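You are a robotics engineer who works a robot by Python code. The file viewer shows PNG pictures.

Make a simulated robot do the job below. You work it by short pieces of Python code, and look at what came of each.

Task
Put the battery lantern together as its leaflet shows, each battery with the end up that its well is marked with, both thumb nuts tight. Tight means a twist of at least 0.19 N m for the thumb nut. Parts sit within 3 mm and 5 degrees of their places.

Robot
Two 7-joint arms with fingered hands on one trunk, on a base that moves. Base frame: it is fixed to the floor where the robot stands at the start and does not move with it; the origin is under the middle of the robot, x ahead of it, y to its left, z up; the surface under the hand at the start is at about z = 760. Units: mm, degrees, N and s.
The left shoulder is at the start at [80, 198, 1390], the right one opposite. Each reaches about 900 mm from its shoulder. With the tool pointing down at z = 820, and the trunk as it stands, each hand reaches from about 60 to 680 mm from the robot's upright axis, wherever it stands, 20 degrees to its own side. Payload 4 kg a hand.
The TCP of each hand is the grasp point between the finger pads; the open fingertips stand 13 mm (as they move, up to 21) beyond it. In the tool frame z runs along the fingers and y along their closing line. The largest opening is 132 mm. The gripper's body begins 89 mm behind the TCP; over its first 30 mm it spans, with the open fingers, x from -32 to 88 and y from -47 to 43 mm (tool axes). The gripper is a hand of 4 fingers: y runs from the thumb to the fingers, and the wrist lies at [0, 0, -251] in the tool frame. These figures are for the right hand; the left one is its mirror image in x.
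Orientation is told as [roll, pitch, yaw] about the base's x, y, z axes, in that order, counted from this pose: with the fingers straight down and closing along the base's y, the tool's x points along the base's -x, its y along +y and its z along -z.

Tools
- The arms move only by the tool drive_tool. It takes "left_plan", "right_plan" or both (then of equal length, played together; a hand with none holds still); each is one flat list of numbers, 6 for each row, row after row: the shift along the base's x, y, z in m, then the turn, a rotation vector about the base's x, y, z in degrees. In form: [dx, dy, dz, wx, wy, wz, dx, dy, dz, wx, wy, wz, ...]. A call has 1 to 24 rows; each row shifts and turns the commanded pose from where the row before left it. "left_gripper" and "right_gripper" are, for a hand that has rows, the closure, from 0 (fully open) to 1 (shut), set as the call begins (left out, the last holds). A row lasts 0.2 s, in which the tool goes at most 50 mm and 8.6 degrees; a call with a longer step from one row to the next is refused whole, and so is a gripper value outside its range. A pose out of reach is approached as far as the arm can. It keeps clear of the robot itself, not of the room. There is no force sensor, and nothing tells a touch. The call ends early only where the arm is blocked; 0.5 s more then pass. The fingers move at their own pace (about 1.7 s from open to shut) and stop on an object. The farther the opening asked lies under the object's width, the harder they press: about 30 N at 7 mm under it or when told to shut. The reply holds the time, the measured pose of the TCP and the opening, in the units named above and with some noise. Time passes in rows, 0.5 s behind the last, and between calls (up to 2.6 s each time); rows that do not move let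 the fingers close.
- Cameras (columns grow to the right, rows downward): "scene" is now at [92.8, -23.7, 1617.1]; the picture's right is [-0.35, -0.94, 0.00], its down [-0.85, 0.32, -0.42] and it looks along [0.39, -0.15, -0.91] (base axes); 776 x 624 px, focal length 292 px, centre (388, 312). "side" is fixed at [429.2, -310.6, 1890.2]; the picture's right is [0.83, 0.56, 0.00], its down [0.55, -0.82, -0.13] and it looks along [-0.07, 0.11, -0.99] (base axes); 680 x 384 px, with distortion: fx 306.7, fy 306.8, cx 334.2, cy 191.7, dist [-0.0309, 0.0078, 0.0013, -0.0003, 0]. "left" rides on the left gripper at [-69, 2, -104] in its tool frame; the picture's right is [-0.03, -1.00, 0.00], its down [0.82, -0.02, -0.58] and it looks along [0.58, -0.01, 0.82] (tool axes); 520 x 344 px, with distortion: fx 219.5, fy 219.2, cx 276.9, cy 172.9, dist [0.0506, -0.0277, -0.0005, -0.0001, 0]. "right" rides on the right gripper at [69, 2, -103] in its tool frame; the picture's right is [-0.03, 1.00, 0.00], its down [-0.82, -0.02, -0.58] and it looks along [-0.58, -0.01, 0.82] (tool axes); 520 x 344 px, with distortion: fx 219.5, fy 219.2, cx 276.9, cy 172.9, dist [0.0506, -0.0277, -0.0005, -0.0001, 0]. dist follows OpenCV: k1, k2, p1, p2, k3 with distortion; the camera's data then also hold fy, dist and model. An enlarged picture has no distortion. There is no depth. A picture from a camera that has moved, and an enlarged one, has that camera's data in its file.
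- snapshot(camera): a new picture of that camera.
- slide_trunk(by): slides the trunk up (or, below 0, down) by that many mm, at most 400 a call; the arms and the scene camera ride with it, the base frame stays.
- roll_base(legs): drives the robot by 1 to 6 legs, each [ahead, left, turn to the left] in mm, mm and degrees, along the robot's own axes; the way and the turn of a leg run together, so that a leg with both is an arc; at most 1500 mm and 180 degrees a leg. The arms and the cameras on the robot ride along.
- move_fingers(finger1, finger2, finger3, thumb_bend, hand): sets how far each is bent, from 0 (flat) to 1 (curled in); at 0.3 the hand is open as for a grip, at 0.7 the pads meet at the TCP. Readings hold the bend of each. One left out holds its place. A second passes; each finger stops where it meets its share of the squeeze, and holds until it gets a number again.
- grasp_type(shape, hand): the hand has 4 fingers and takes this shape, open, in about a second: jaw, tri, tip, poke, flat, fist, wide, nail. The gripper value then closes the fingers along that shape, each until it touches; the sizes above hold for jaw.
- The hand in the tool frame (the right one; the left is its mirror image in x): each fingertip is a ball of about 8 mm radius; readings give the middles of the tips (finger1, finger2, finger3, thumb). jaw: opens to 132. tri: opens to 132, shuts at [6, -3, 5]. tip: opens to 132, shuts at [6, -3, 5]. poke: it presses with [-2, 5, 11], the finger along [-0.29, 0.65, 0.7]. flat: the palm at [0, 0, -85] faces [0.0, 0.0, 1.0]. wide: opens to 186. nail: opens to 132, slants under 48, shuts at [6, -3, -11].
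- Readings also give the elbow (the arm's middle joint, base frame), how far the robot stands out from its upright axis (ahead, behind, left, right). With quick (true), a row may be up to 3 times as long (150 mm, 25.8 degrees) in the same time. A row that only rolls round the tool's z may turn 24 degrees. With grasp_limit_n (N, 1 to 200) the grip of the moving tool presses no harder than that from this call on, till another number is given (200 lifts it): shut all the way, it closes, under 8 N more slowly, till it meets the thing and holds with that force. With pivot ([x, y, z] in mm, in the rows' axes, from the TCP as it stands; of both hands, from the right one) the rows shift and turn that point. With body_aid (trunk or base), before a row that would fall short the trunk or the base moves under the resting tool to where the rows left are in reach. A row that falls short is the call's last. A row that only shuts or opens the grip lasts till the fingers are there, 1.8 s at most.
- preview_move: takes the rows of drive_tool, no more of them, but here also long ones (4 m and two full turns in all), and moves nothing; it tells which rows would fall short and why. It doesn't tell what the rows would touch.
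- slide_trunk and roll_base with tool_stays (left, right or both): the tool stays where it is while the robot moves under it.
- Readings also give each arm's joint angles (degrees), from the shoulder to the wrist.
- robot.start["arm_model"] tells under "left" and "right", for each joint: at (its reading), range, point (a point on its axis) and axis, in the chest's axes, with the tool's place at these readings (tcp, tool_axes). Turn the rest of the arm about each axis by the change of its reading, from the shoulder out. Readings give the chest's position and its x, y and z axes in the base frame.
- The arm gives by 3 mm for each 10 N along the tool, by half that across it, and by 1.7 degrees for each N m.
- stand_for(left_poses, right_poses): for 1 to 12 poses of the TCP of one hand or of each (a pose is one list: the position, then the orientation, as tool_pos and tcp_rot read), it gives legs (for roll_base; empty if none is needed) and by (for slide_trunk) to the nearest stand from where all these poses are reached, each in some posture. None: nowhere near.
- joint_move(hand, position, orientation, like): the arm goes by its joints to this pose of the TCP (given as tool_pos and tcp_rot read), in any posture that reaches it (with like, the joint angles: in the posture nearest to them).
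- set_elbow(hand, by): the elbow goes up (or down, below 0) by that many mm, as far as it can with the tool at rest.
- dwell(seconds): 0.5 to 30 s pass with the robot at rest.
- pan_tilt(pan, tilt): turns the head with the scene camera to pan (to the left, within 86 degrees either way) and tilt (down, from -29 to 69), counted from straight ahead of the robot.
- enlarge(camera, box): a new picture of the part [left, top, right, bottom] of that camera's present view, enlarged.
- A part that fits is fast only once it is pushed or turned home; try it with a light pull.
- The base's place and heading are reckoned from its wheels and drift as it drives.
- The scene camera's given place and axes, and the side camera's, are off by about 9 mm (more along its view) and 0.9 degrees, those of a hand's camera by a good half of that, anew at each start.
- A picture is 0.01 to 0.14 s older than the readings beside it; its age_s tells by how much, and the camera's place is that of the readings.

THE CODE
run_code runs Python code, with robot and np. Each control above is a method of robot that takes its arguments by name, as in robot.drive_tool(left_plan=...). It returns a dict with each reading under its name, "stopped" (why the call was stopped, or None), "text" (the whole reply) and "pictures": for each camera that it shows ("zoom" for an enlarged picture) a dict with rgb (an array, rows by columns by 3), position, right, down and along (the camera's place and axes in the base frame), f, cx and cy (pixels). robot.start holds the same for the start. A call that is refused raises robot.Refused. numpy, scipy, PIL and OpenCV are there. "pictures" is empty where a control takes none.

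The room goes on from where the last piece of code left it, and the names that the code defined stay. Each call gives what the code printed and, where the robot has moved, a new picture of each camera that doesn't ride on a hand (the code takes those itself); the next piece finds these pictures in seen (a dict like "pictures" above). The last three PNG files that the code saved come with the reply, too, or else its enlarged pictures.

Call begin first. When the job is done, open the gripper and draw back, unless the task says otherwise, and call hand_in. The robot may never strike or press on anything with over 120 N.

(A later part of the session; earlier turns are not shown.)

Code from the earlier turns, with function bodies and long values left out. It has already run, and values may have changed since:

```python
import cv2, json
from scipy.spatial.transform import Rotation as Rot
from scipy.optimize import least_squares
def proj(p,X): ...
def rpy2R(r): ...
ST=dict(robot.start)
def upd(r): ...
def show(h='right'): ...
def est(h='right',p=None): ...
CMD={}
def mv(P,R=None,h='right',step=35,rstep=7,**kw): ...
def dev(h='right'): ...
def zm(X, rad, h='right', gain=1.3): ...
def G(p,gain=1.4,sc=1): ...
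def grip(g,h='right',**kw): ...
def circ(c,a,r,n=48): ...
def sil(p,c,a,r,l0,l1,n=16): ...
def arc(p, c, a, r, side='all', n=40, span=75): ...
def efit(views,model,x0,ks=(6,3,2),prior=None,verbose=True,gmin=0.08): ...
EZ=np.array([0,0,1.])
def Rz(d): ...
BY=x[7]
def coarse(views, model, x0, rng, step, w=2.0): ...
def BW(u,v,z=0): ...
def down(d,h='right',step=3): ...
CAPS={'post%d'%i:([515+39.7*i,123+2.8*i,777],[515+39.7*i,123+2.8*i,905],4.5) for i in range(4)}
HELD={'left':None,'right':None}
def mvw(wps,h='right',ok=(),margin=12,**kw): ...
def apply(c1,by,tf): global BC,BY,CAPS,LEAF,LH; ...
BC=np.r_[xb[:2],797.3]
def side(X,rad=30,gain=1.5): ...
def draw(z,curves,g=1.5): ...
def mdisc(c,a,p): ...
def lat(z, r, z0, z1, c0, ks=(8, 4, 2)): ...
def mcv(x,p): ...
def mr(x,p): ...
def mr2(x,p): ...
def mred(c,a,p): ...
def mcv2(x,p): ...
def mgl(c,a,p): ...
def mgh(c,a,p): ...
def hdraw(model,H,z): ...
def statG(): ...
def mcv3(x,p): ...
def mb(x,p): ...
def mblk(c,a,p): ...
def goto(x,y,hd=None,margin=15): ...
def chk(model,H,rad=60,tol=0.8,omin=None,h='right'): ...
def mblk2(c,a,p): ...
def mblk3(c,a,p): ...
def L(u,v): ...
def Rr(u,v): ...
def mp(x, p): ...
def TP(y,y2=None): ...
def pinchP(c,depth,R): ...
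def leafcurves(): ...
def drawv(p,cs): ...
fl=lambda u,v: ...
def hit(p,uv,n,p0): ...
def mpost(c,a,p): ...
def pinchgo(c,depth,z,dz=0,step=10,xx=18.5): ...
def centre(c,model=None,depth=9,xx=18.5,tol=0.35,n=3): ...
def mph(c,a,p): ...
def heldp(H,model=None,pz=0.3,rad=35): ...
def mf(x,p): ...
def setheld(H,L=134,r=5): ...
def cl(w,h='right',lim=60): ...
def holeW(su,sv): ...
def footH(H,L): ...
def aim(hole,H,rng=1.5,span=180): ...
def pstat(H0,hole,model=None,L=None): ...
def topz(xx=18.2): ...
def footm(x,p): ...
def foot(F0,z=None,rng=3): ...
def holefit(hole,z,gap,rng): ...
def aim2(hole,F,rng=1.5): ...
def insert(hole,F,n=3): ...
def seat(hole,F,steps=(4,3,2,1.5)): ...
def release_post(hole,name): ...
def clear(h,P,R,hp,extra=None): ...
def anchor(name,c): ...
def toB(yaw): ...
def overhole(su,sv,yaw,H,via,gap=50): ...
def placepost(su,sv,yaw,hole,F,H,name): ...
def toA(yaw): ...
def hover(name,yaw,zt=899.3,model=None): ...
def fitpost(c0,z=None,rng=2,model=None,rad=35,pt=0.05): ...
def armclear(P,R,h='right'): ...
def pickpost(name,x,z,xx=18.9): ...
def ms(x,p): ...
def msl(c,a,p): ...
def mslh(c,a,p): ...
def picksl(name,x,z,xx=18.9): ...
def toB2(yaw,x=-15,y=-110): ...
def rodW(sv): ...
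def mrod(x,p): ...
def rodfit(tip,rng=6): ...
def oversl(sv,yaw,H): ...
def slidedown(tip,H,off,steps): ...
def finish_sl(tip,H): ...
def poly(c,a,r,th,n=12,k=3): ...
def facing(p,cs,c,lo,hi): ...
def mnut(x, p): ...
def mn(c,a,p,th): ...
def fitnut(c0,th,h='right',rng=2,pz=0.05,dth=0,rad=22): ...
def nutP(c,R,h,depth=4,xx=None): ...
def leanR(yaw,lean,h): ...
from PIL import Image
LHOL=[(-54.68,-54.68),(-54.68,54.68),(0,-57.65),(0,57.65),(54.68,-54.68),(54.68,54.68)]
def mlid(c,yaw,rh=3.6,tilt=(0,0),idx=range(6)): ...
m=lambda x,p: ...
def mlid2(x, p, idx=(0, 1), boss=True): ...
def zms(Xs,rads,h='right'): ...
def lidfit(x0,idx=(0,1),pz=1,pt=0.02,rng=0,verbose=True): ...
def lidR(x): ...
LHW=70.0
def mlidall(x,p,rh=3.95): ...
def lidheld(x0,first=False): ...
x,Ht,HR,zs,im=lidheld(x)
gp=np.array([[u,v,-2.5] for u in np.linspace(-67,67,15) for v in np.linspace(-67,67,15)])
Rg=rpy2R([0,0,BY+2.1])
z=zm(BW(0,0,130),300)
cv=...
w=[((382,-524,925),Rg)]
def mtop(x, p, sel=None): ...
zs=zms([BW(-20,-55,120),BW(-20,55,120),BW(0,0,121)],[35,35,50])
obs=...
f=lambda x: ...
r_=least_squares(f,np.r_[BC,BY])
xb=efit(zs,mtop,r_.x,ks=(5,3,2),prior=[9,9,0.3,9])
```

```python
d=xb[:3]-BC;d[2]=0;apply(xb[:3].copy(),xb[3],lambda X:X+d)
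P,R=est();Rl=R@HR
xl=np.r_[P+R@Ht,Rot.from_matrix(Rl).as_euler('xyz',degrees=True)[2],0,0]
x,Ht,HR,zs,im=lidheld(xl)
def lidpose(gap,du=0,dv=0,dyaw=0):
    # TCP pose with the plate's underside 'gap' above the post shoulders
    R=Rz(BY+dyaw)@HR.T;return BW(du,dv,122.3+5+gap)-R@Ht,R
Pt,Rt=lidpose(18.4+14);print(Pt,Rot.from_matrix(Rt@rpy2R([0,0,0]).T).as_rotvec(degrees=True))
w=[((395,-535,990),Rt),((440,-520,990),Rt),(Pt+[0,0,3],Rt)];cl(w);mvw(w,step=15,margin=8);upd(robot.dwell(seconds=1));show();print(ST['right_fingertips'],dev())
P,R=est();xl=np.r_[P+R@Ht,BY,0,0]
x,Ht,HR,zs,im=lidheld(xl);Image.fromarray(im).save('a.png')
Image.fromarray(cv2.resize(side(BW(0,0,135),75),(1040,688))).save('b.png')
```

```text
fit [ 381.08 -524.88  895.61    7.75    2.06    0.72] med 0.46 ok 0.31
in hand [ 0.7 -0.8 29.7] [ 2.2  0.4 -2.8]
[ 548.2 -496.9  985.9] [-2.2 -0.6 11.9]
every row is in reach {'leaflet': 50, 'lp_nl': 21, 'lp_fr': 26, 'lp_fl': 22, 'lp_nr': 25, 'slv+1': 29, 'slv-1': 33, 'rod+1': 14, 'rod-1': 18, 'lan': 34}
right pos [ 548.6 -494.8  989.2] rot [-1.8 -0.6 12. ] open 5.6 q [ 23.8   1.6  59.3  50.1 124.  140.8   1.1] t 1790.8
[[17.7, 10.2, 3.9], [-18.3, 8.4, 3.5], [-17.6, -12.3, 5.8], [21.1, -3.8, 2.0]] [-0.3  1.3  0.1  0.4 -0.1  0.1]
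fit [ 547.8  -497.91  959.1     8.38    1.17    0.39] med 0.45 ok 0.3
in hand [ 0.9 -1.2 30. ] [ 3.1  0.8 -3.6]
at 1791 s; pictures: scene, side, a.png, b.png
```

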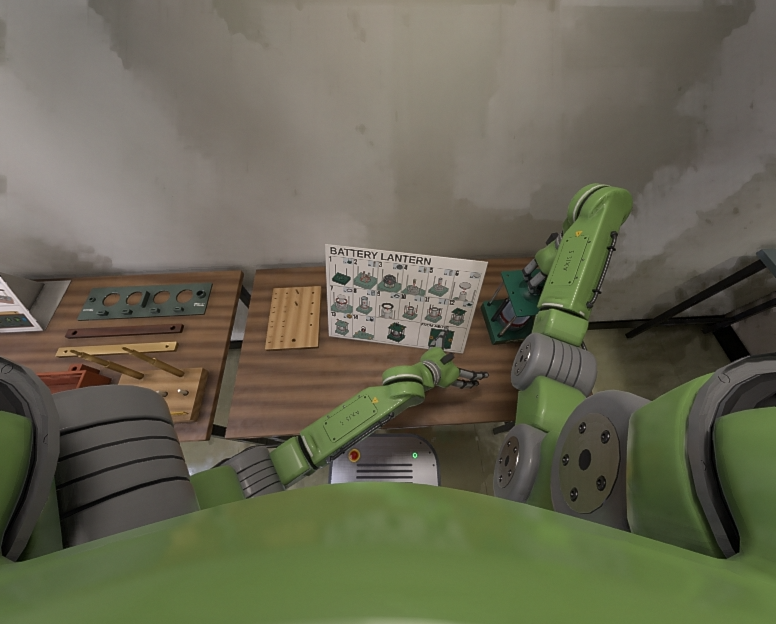

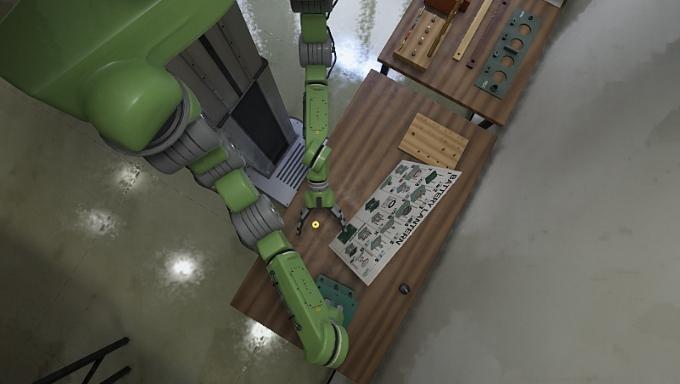

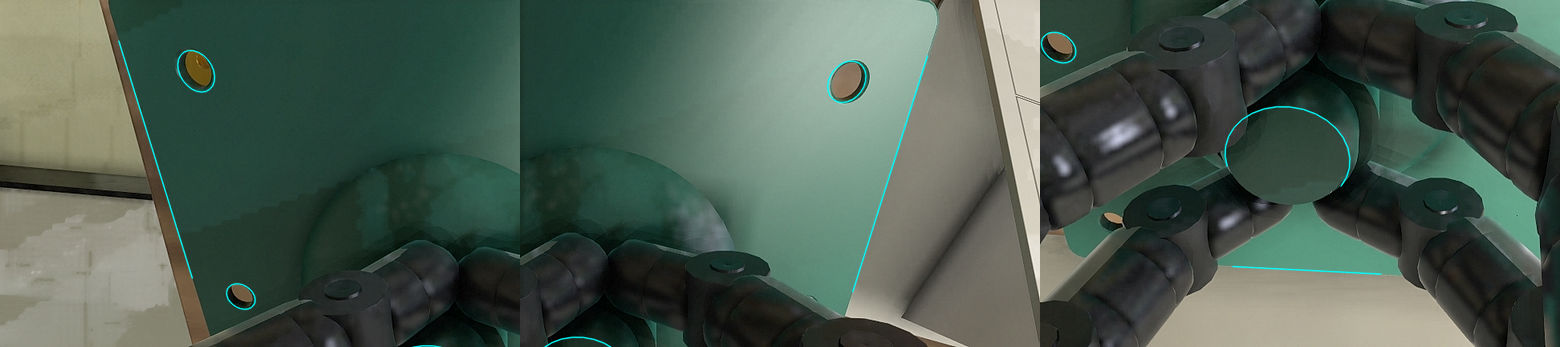

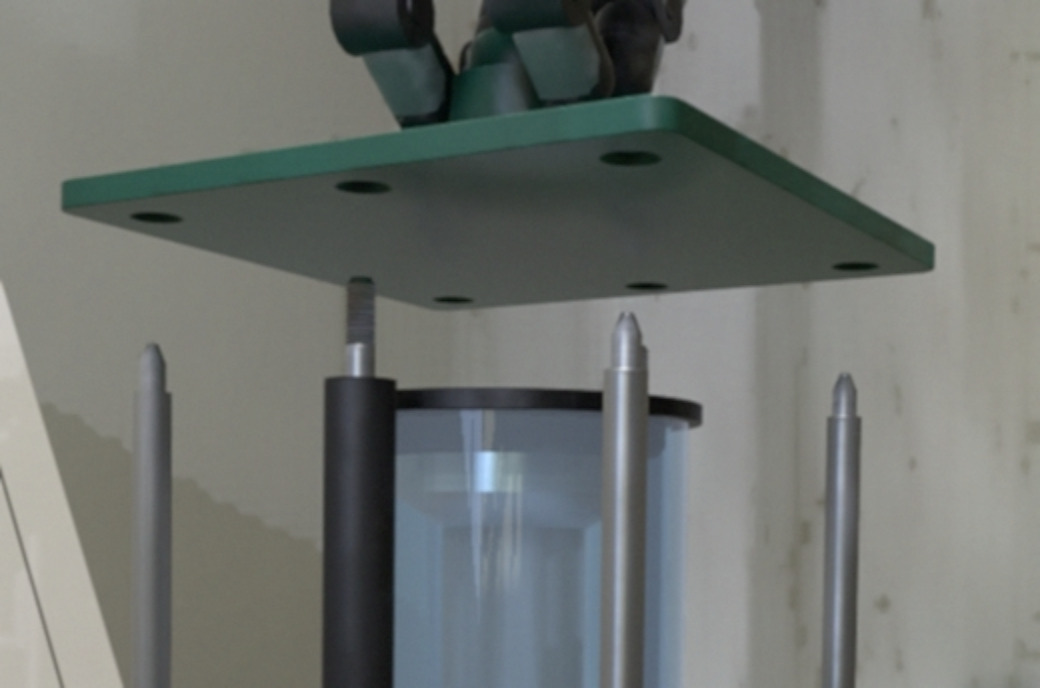

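```python
def lidgo(gap,du=0,dv=0,dyaw=0,step=5):
    Pt,Rt=lidpose(gap,du,dv,dyaw);P,R=zs[0]['P'],zs[0]['R']
    mv(CMD['right'][0]+Pt-P,Rt@R.T@CMD['right'][1],step=step,rstep=1.5);upd(robot.dwell(seconds=0.7))
def lidnow():
    global x,Ht,HR,zs,im
    P,R=est();Rl=R@HR;yw=Rot.from_matrix(Rl).as_euler('xyz',degrees=True)[2];tl=Rot.from_matrix(Rl@Rz(-yw)).as_rotvec(degrees=True)
    x,Ht,HR,zs,im=lidheld(np.r_[P+R@Ht,yw,tl[:2]])
    print('lid rel lantern',Rz(-BY)@(x[:3]-BC)-[0,0,127.3],'yaw',round(x[3]-BY,2),'tilt',x[4:],ST['right_fingertips'])
lidgo(18.4+4.5);lidnow()
def mlidside(x,p):
    Rl=lidR(x);a=Rl[:,2];c=np.array(x[:3]);L=lambda u0,v0,u1,v1,h,n=20:c+np.c_[np.linspace(u0,u1,n),np.linspace(v0,v1,n),np.full(n,h)]@Rl.T
    return mlid(c-a*5,x[3],3.95,(x[4],x[5]))+[L(-LHW,-60,-LHW,60,0),L(-60,LHW,60,LHW,0),L(-60,-LHW,-10,-LHW,-5),L(LHW,20,LHW,60,-5)]
def mlanside(x,p,top=True):
    c=np.array(x[:3]);Rb=Rz(x[3]);o=[]
    for su,sv in((-1,-1),(-1,1),(1,1)):
        b=c+Rb@[54.68*su,54.68*sv,0];o+=sil(p,b,EZ,3.9,70,119,12)+[arc(p,b+[0,0,122.3],EZ,3.6,'near',span=50,n=10)]
    if top:o+=sil(p,c+Rb@[0,57.65,0],EZ,2.81,125,137,8)
    return o
zl=zm(BW(0,0,125),65,'left')
yb=coarse([zl],mlanside,np.r_[BC,BY],{0:8,1:8},1.0);yb=coarse([zl],mlanside,yb,{2:6},0.5);yb=efit([zl],mlanside,yb,ks=(5,3,2),prior=[9,9,9,9])
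yl=efit([zl],mlidside,x+np.r_[yb[:3]-BC,yb[3]-BY,0,0],ks=(6,4,2),prior=[9]*6)
print('side rel',Rz(-BY)@(yl[:3]-yb[:3])-[0,0,127.3],yl[3]-yb[3],yl[4:])
Image.fromarray(cv2.resize(draw(zl,mlanside(yb,zl)+mlidside(yl,zl))[::-1,::-1],(1040,688))).save('b.png');Image.fromarray(im).save('a.png')
```

```text
fit [ 546.86 -500.82  946.76    8.89   -0.15    0.29] med 0.52 ok 0.32
in hand [ 1.  -1.3 29.8] [ 3.2  0.8 -3.8]
lid rel lantern [-1.5 -1.7 22.9] yaw -0.27 tilt [-0.2  0.3] [[17.7, 10.2, 3.9], [-18.3, 8.4, 3.5], [-17.6, -12.3, 5.8], [21.1, -3.8, 2.0]]
fit [ 548.56 -498.7   795.1     9.02] med 0.19 ok 0.96
fit [ 544.9  -497.92  945.01    8.6    -0.09    0.47] med 0.37 ok 0.99
side rel [-3.5  1.4 22.6] -0.42220487579769284 [-0.1  0.5]
at 1793 s; pictures: scene, side, b.png, a.png
```

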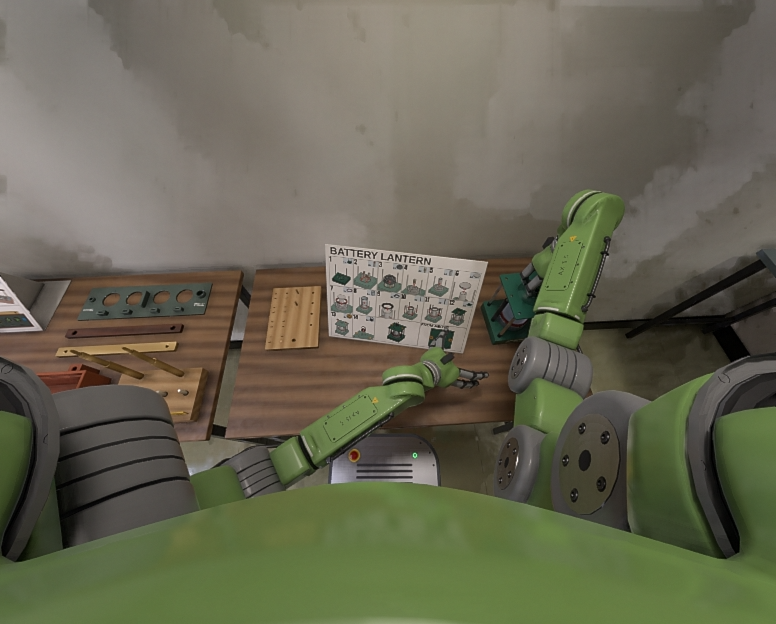

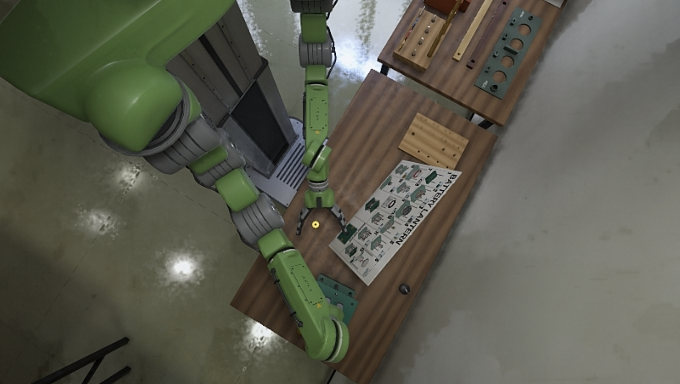

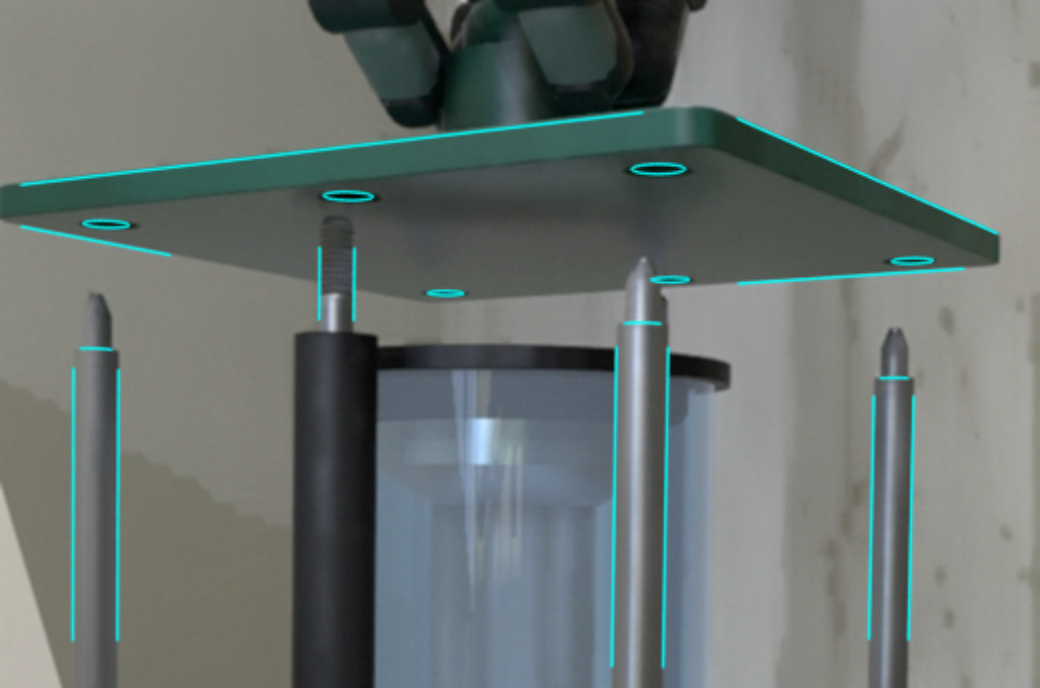

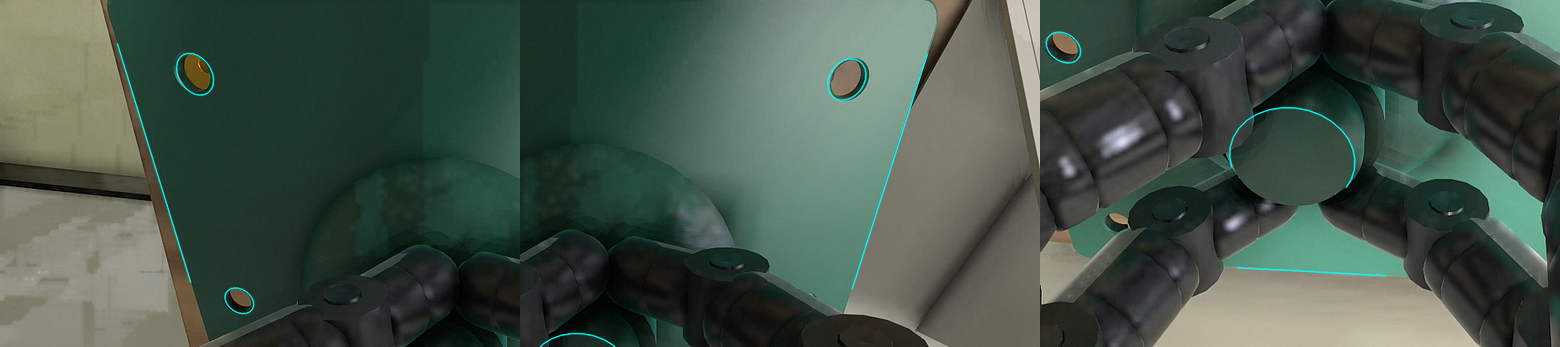

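```python
def sidefit():
    global zl,yb,yl
    zl=zm(BW(0,0,125),70,'left')
    yb=efit([zl],mlanside,yb,ks=(5,3,2),prior=[9,9,9,9],verbose=False)
    yl=x+np.r_[yb[:3]-BC,yb[3]-BY,0,0]
    yl=coarse([zl],mlidside,yl,{0:2,2:2},0.5)
    yl=efit([zl],lambda x,p:mlidside(x,p),yl,ks=(6,4,2),prior=[9]*6,verbose=False)
    r=Rz(-BY)@(yl[:3]-yb[:3])-[0,0,127.3];print('side rel',r,'lat',round(r[0]*.875+r[1]*.48,2),'depth',round(r[0]*.48-r[1]*.875,2),'yaw',round(yl[3]-yb[3],2),yl[4:])
    return cv2.resize(draw(zl,mlanside(yb,zl)+mlidside(yl,zl))[::-1,::-1],(1040,688))
mv(CMD['right'][0]+Rz(BY)@[2.4,0.4,-3],Rz(0.3)@CMD['right'][1],step=3);upd(robot.dwell(seconds=0.7));lidnow();b=sidefit()
zh=zm(x[:3]+lidR(x)@[0,-57.65,0],8)
cv=[circ(BW(0,-57.65,140.7),EZ,1.9),circ(x[:3]+lidR(x)@[0,-57.65,0],EZ,3.95)]
Image.fromarray(np.hstack([G(zh,1.6),draw(zh,cv,1.6)])).save('a.png');Image.fromarray(b).save('b.png')
```

```text
fit [ 549.07 -499.43  943.97    8.82   -0.33    0.33] med 0.46 ok 0.31
in hand [ 0.9 -1.1 29.8] [ 3.   0.9 -3.8]
lid rel lantern [ 0.9 -0.7 20.1] yaw -0.34 tilt [-0.3  0.3] [[17.7, 10.2, 3.9], [-18.3, 8.4, 3.5], [-17.6, -12.3, 5.8], [21.1, -3.8, 2.0]]
side rel [-1.7  2.8 19.5] lat -0.17 depth -3.3 yaw -0.59 [-0.1  0.4]
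at 1794 s; pictures: scene, side, a.png, b.png
```

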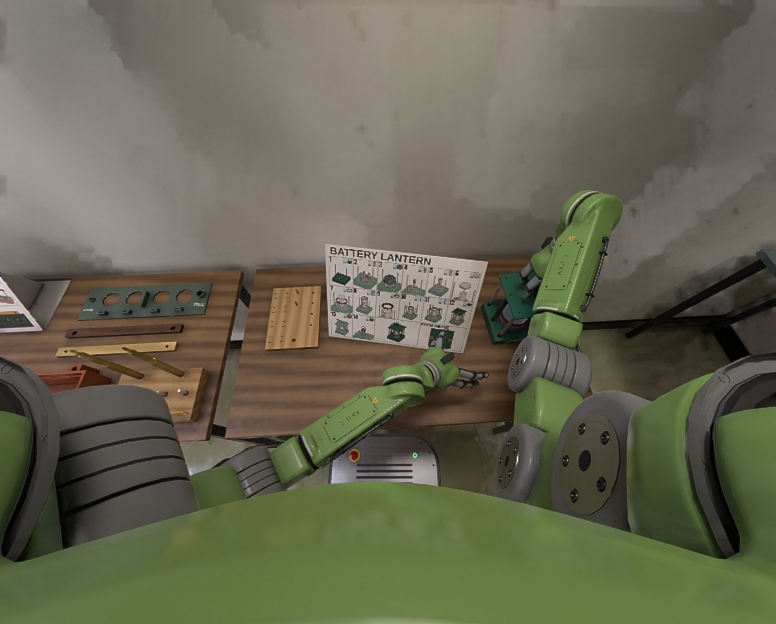

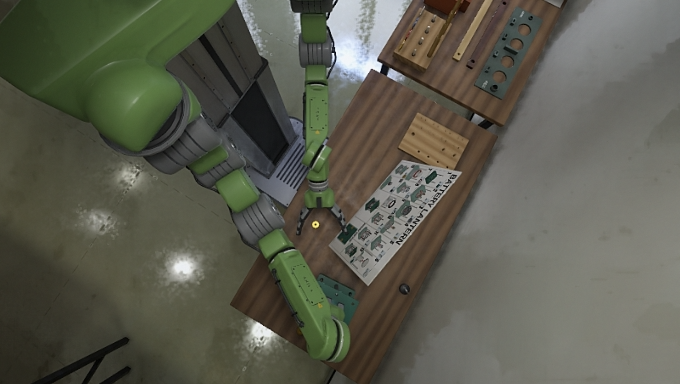

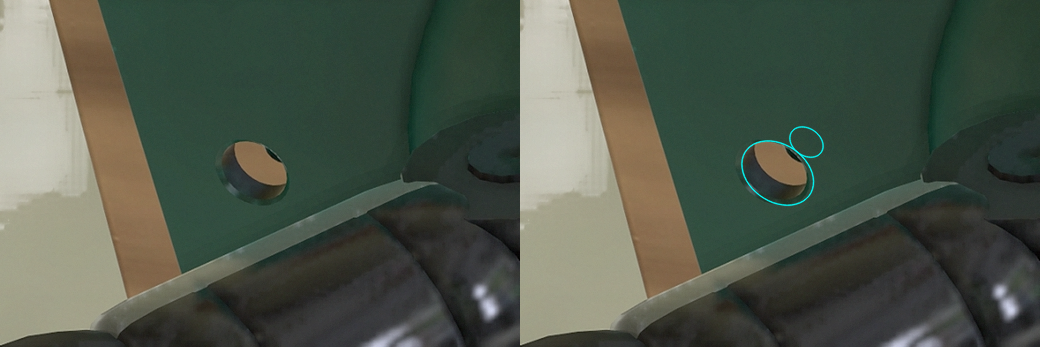

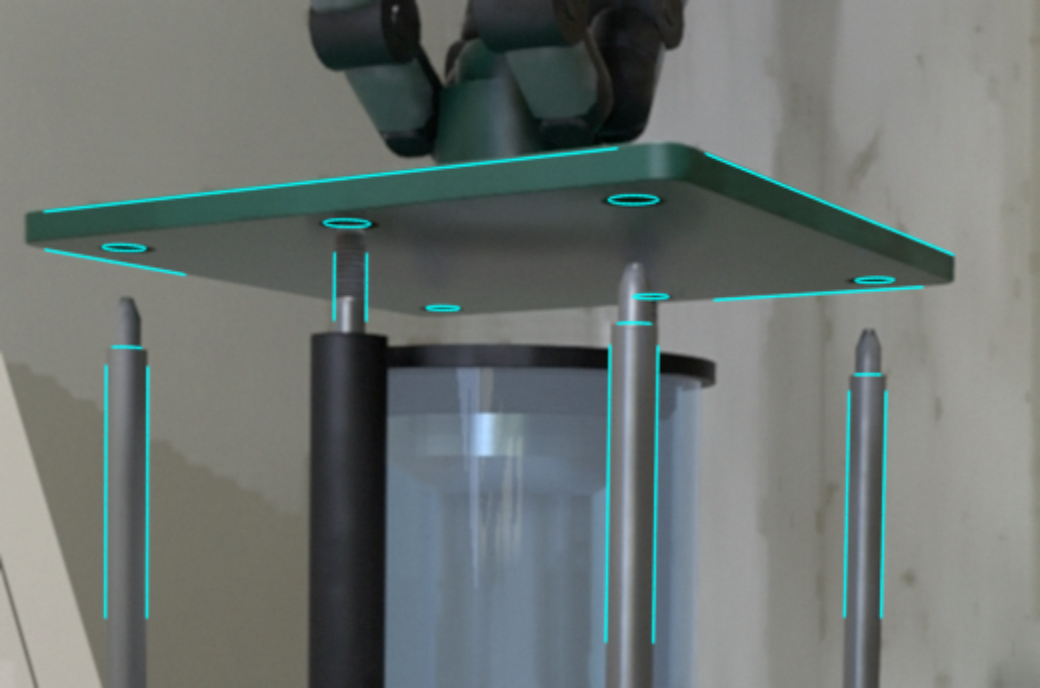

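```python
mv(CMD['right'][0]+Rz(BY)@[-0.3,0.2,0],Rz(0.4)@CMD['right'][1],step=3);d0=dev()
down(5,step=1.5);print(dev()-d0);lidnow();b=sidefit()
def holes(idx=(0,1,2)):
    o=[]
    for i in idx:
        zh=zm(x[:3]+lidR(x)@[LHOL[i][0],LHOL[i][1],0],8);o.append(G(zh,1.6)[60:290,130:390])
    return np.hstack(o)
Image.fromarray(holes()).save('a.png');Image.fromarray(cv2.resize(side(BW(0,0,125),70),(1040,688))).save('b.png')
```

```text
[-0.6  0.2  1.8  0.1  0.1 -0. ]
fit [ 548.68 -499.66  941.04    9.25   -0.19    0.47] med 0.49 ok 0.32
in hand [ 1.  -1.2 29.8] [ 3.1  0.9 -3.9]
lid rel lantern [ 0.5 -0.8 17.2] yaw 0.09 tilt [-0.2  0.5] [[17.7, 10.2, 3.9], [-18.3, 8.4, 3.5], [-17.6, -12.3, 5.8], [21.1, -3.8, 2.0]]
side rel [-1.3  2.6 16.3] lat 0.15 depth -2.9 yaw -0.18 [-0.1  0.6]
at 1796 s; pictures: scene, side, a.png, b.png
```

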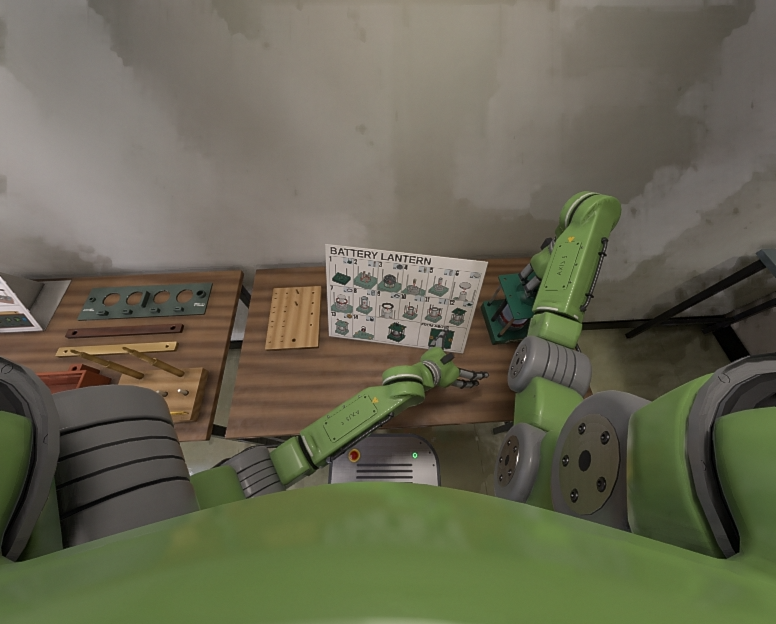

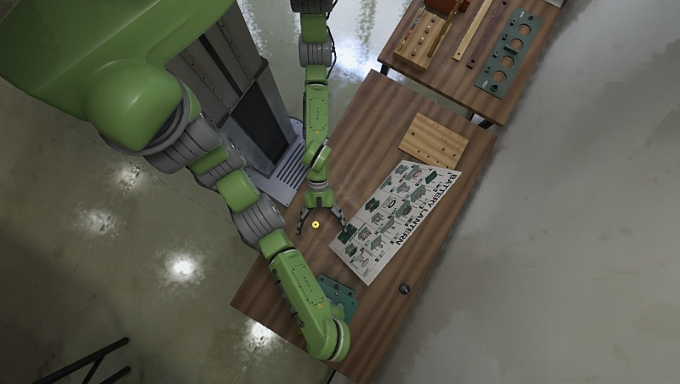

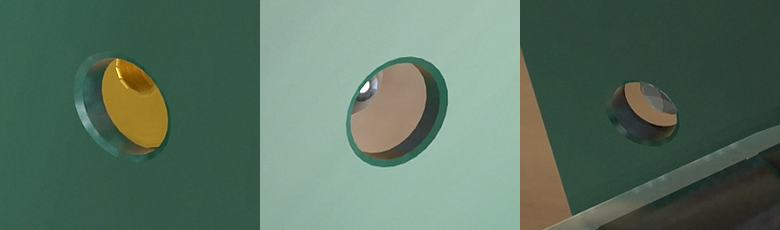

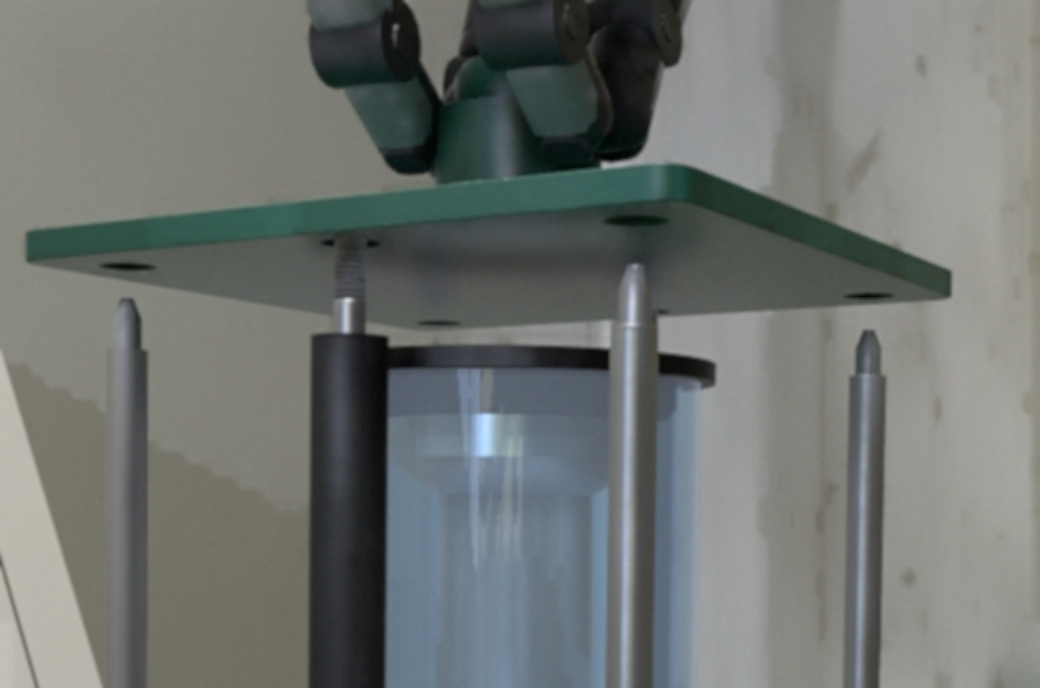

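```python
down(4,step=1.5);print(dev()-d0);lidnow();h1=holes()
down(5,step=1.5);print(dev()-d0);lidnow();h2=holes()
Image.fromarray(np.vstack([h1,h2])).save('a.png');Image.fromarray(cv2.resize(side(BW(0,0,125),70),(1040,688))).save('b.png')
```

```text
[ 0.7 -0.3 -0.2  0.1  0.1  0. ]
fit [ 549.95 -500.24  934.99    9.18   -0.15    0.57] med 0.3 ok 0.29
in hand [ 1.1 -1.2 29.8] [ 3.1  1.  -4. ]
lid rel lantern [ 1.6 -1.6 11.1] yaw 0.02 tilt [-0.1  0.6] [[17.7, 10.2, 3.9], [-17.5, 6.9, 3.4], [-17.6, -12.3, 5.8], [20.8, -2.8, 2.1]]
[ 0.7 -0.3  0.6  0.1  0.   0.1]
fit [ 549.97 -500.17  930.8     9.17   -0.14    0.57] med 0.36 ok 0.3
in hand [ 1.1 -1.2 29.8] [ 3.2  1.  -4. ]
lid rel lantern [ 1.7 -1.5  7. ] yaw 0.01 tilt [-0.1  0.6] [[17.7, 10.2, 3.9], [-17.5, 6.9, 3.4], [-17.6, -12.3, 5.8], [20.8, -2.8, 2.1]]
at 1799 s; pictures: scene, side, a.png, b.png
```

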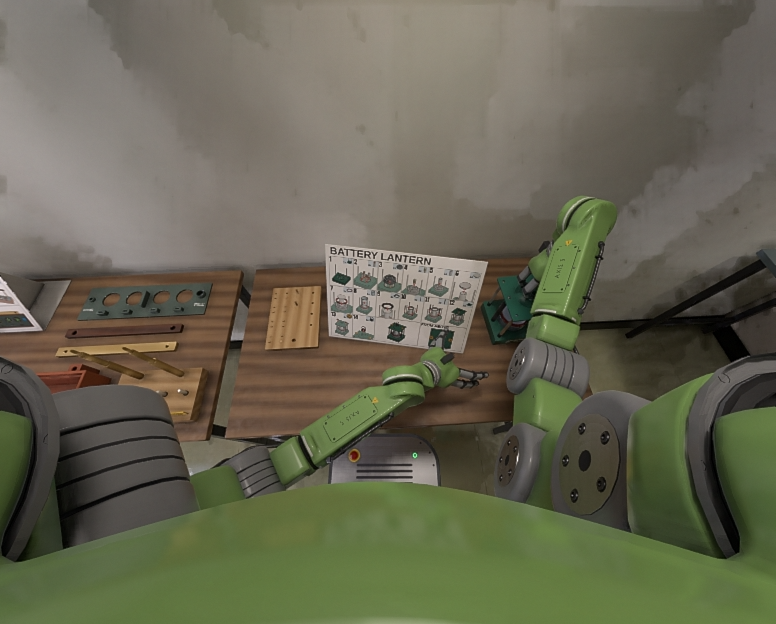

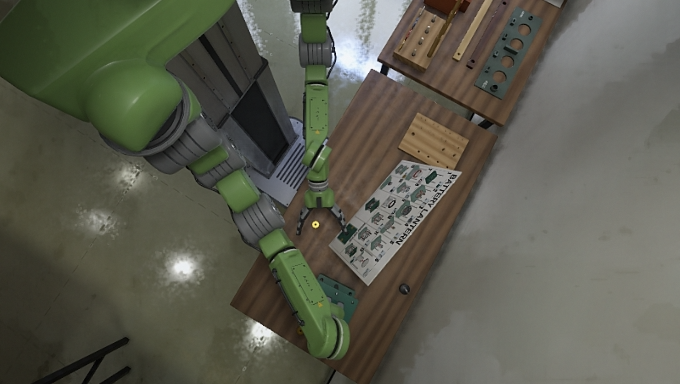

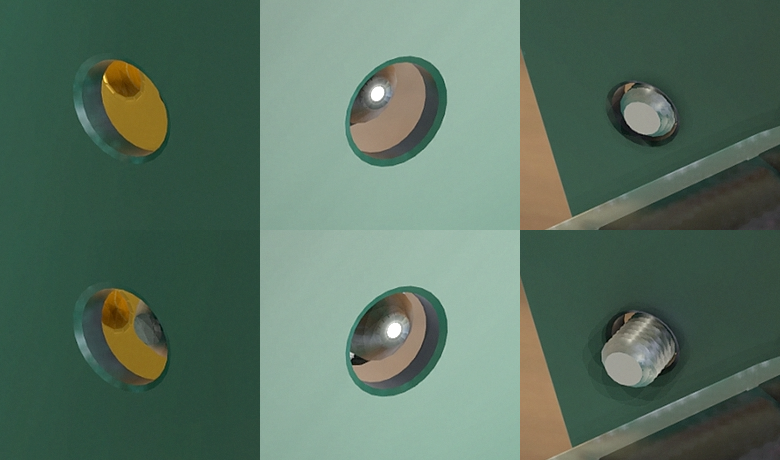

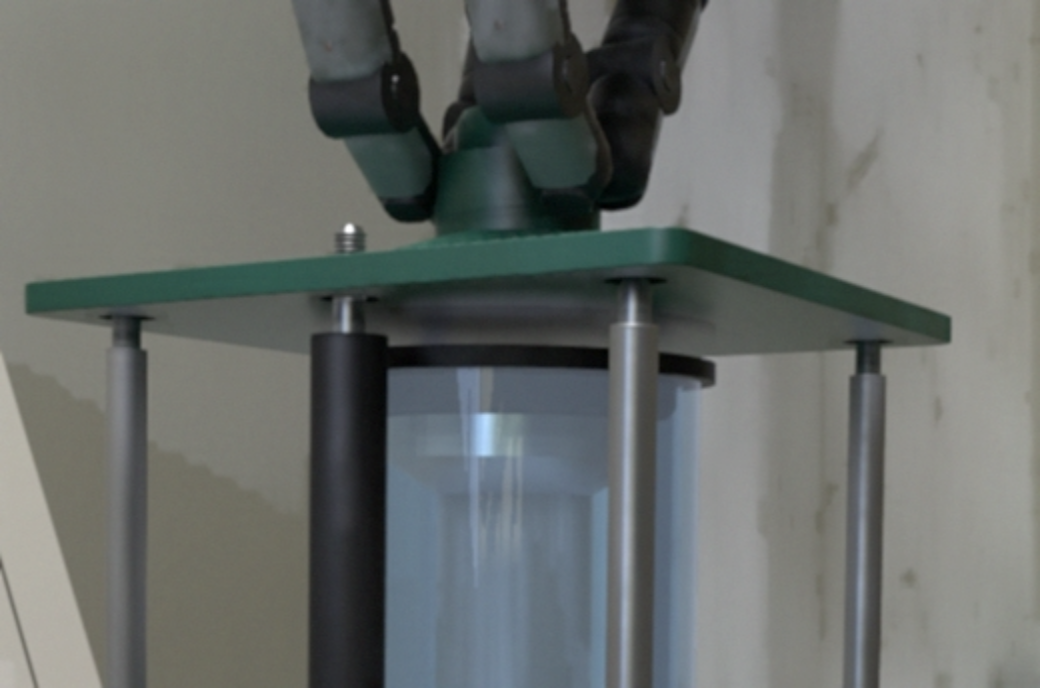

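```python
mv(CMD['right'][0]+Rz(BY)@[-0.4,0.4,-4],step=1.5);upd(robot.dwell(seconds=0.5));print(dev()-d0)
for i in range(3):
    down(1.6,step=1);print(dev()-d0)
lidnow();b=side(BW(0,0,125),70)
Image.fromarray(holes()).save('a.png');Image.fromarray(cv2.resize(b,(1040,688))).save('b.png')
```

```text
[ 0.8  0.  -0.3  0.   0.1  0.1]
[-0.7  0.3  1.6  0.2  0.   0.1]
[-0.3  0.8  2.   0.  -0.1  0.1]
[-0.7  0.9  2.4  0.  -0.3  0. ]
fit [ 548.27 -498.92  923.9     8.96   -0.17    0.25] med 0.37 ok 0.3
in hand [ 1.1 -1.4 29.7] [ 3.2  1.  -4.2]
lid rel lantern [ 0.2 -0.   0.1] yaw -0.2 tilt [-0.2  0.2] [[17.7, 10.2, 3.9], [-17.5, 6.9, 3.4], [-17.6, -12.3, 5.8], [20.4, -3.3, 1.9]]
at 1804 s; pictures: scene, side, a.png, b.png
```

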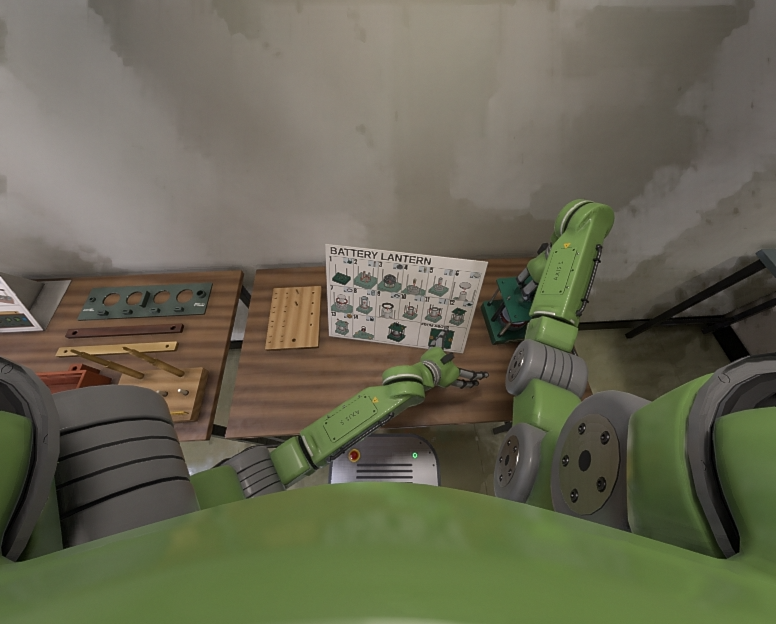

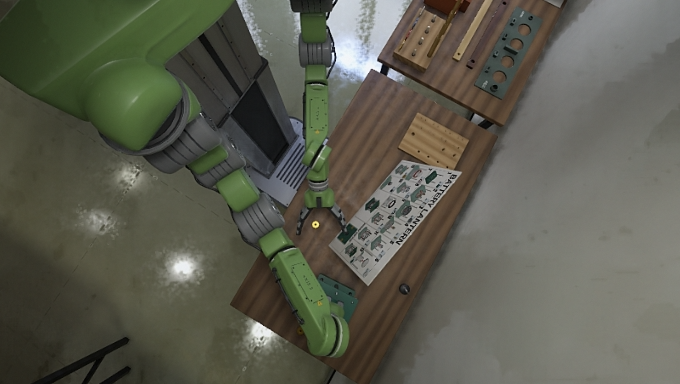

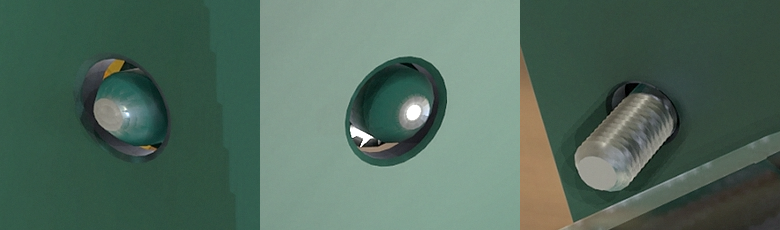

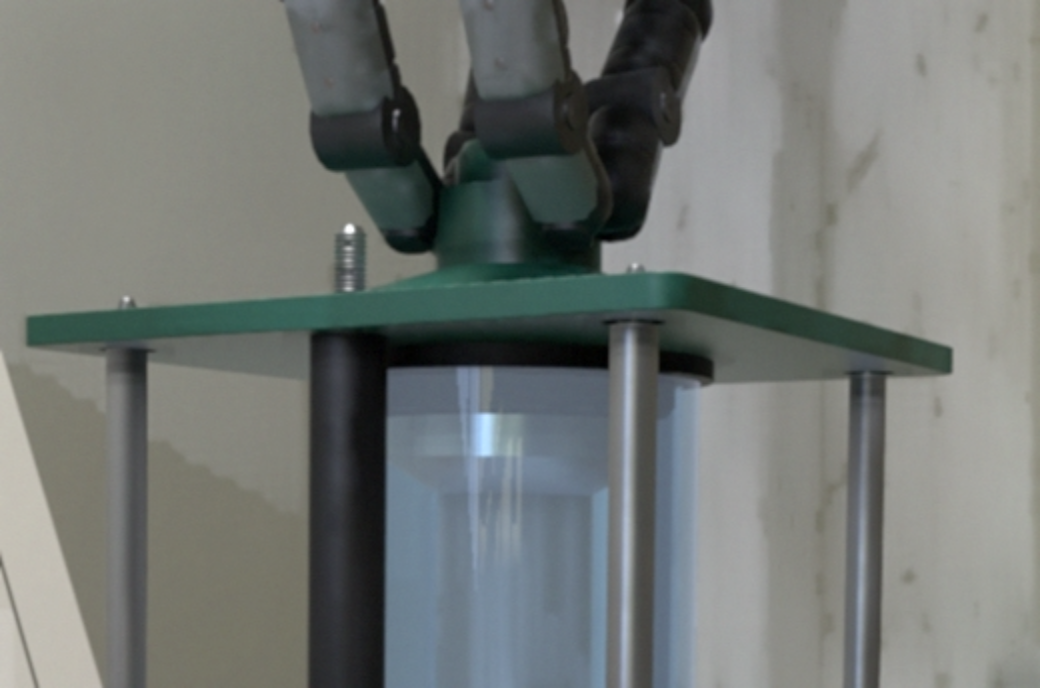

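```python
down(2,step=1);print(dev()-d0);lidnow()
mv(CMD['right'][0]+[0,0,3.5],step=2)
grip(0.74);upd(robot.dwell(seconds=1));HELD['right']=None;show()
mv(CMD['right'][0]+[0,0,45],rpy2R([0,0,BY]),step=12);upd(robot.dwell(seconds=0.7));show()
def mlidon(x,p):
    Rl=lidR(x);a=Rl[:,2];c=np.array(x[:3]);L=lambda u0,v0,u1,v1,n=20:c+np.c_[np.linspace(u0,u1,n),np.linspace(v0,v1,n),np.zeros(n)]@Rl.T
    return [arc(p,c+a*39.2,a,11.35),L(-LHW,-58,-LHW,58),L(-60,-LHW,-5,-LHW),L(-60,LHW,-5,LHW),L(LHW,-22,LHW,22)]
zz=zm(BW(-10,0,127),100);xl=efit([zz],mlidon,np.r_[BW(0,0,127.3),BY,0,0],ks=(6,4,2),prior=[9,9,9,9,.05,.05])
Image.fromarray(cv2.resize(draw(zz,mlidon(xl,zz)),(1040,688))).save('a.png');Image.fromarray(cv2.resize(side(BW(0,0,125),70),(1040,688))).save('b.png')
```

```text
[ 0.   0.9  5.   0.  -0.4  0.1]
fit [ 548.9  -499.07  924.58    8.98    0.08    0.33] med 0.27 ok 0.31
in hand [ 1.3 -1.6 29.6] [ 3.5  1.1 -4.2]
lid rel lantern [ 0.8 -0.3  0.7] yaw -0.18 tilt [0.1 0.3] [[17.7, 10.2, 3.9], [-17.5, 6.9, 3.4], [-17.6, -12.3, 5.8], [21.3, -2.5, 0.6]]
right pos [ 550.  -496.3  954.6] rot [-3.1 -0.3 13.2] open 35.6 q [ 23.1   2.1  52.6  52.8 128.3 133.3   5.8] t 1807.3
right pos [ 549.  -496.2  998.7] rot [0.1 0.1 9.4] open 35.6 q [ 24.3   4.   60.   47.2 122.3 144.7   0.6] t 1809.3
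fit [ 550.05 -499.17  923.97    9.04    0.01   -0.03] med 0.22 ok 0.98
at 1809 s; pictures: scene, side, a.png, b.png
```

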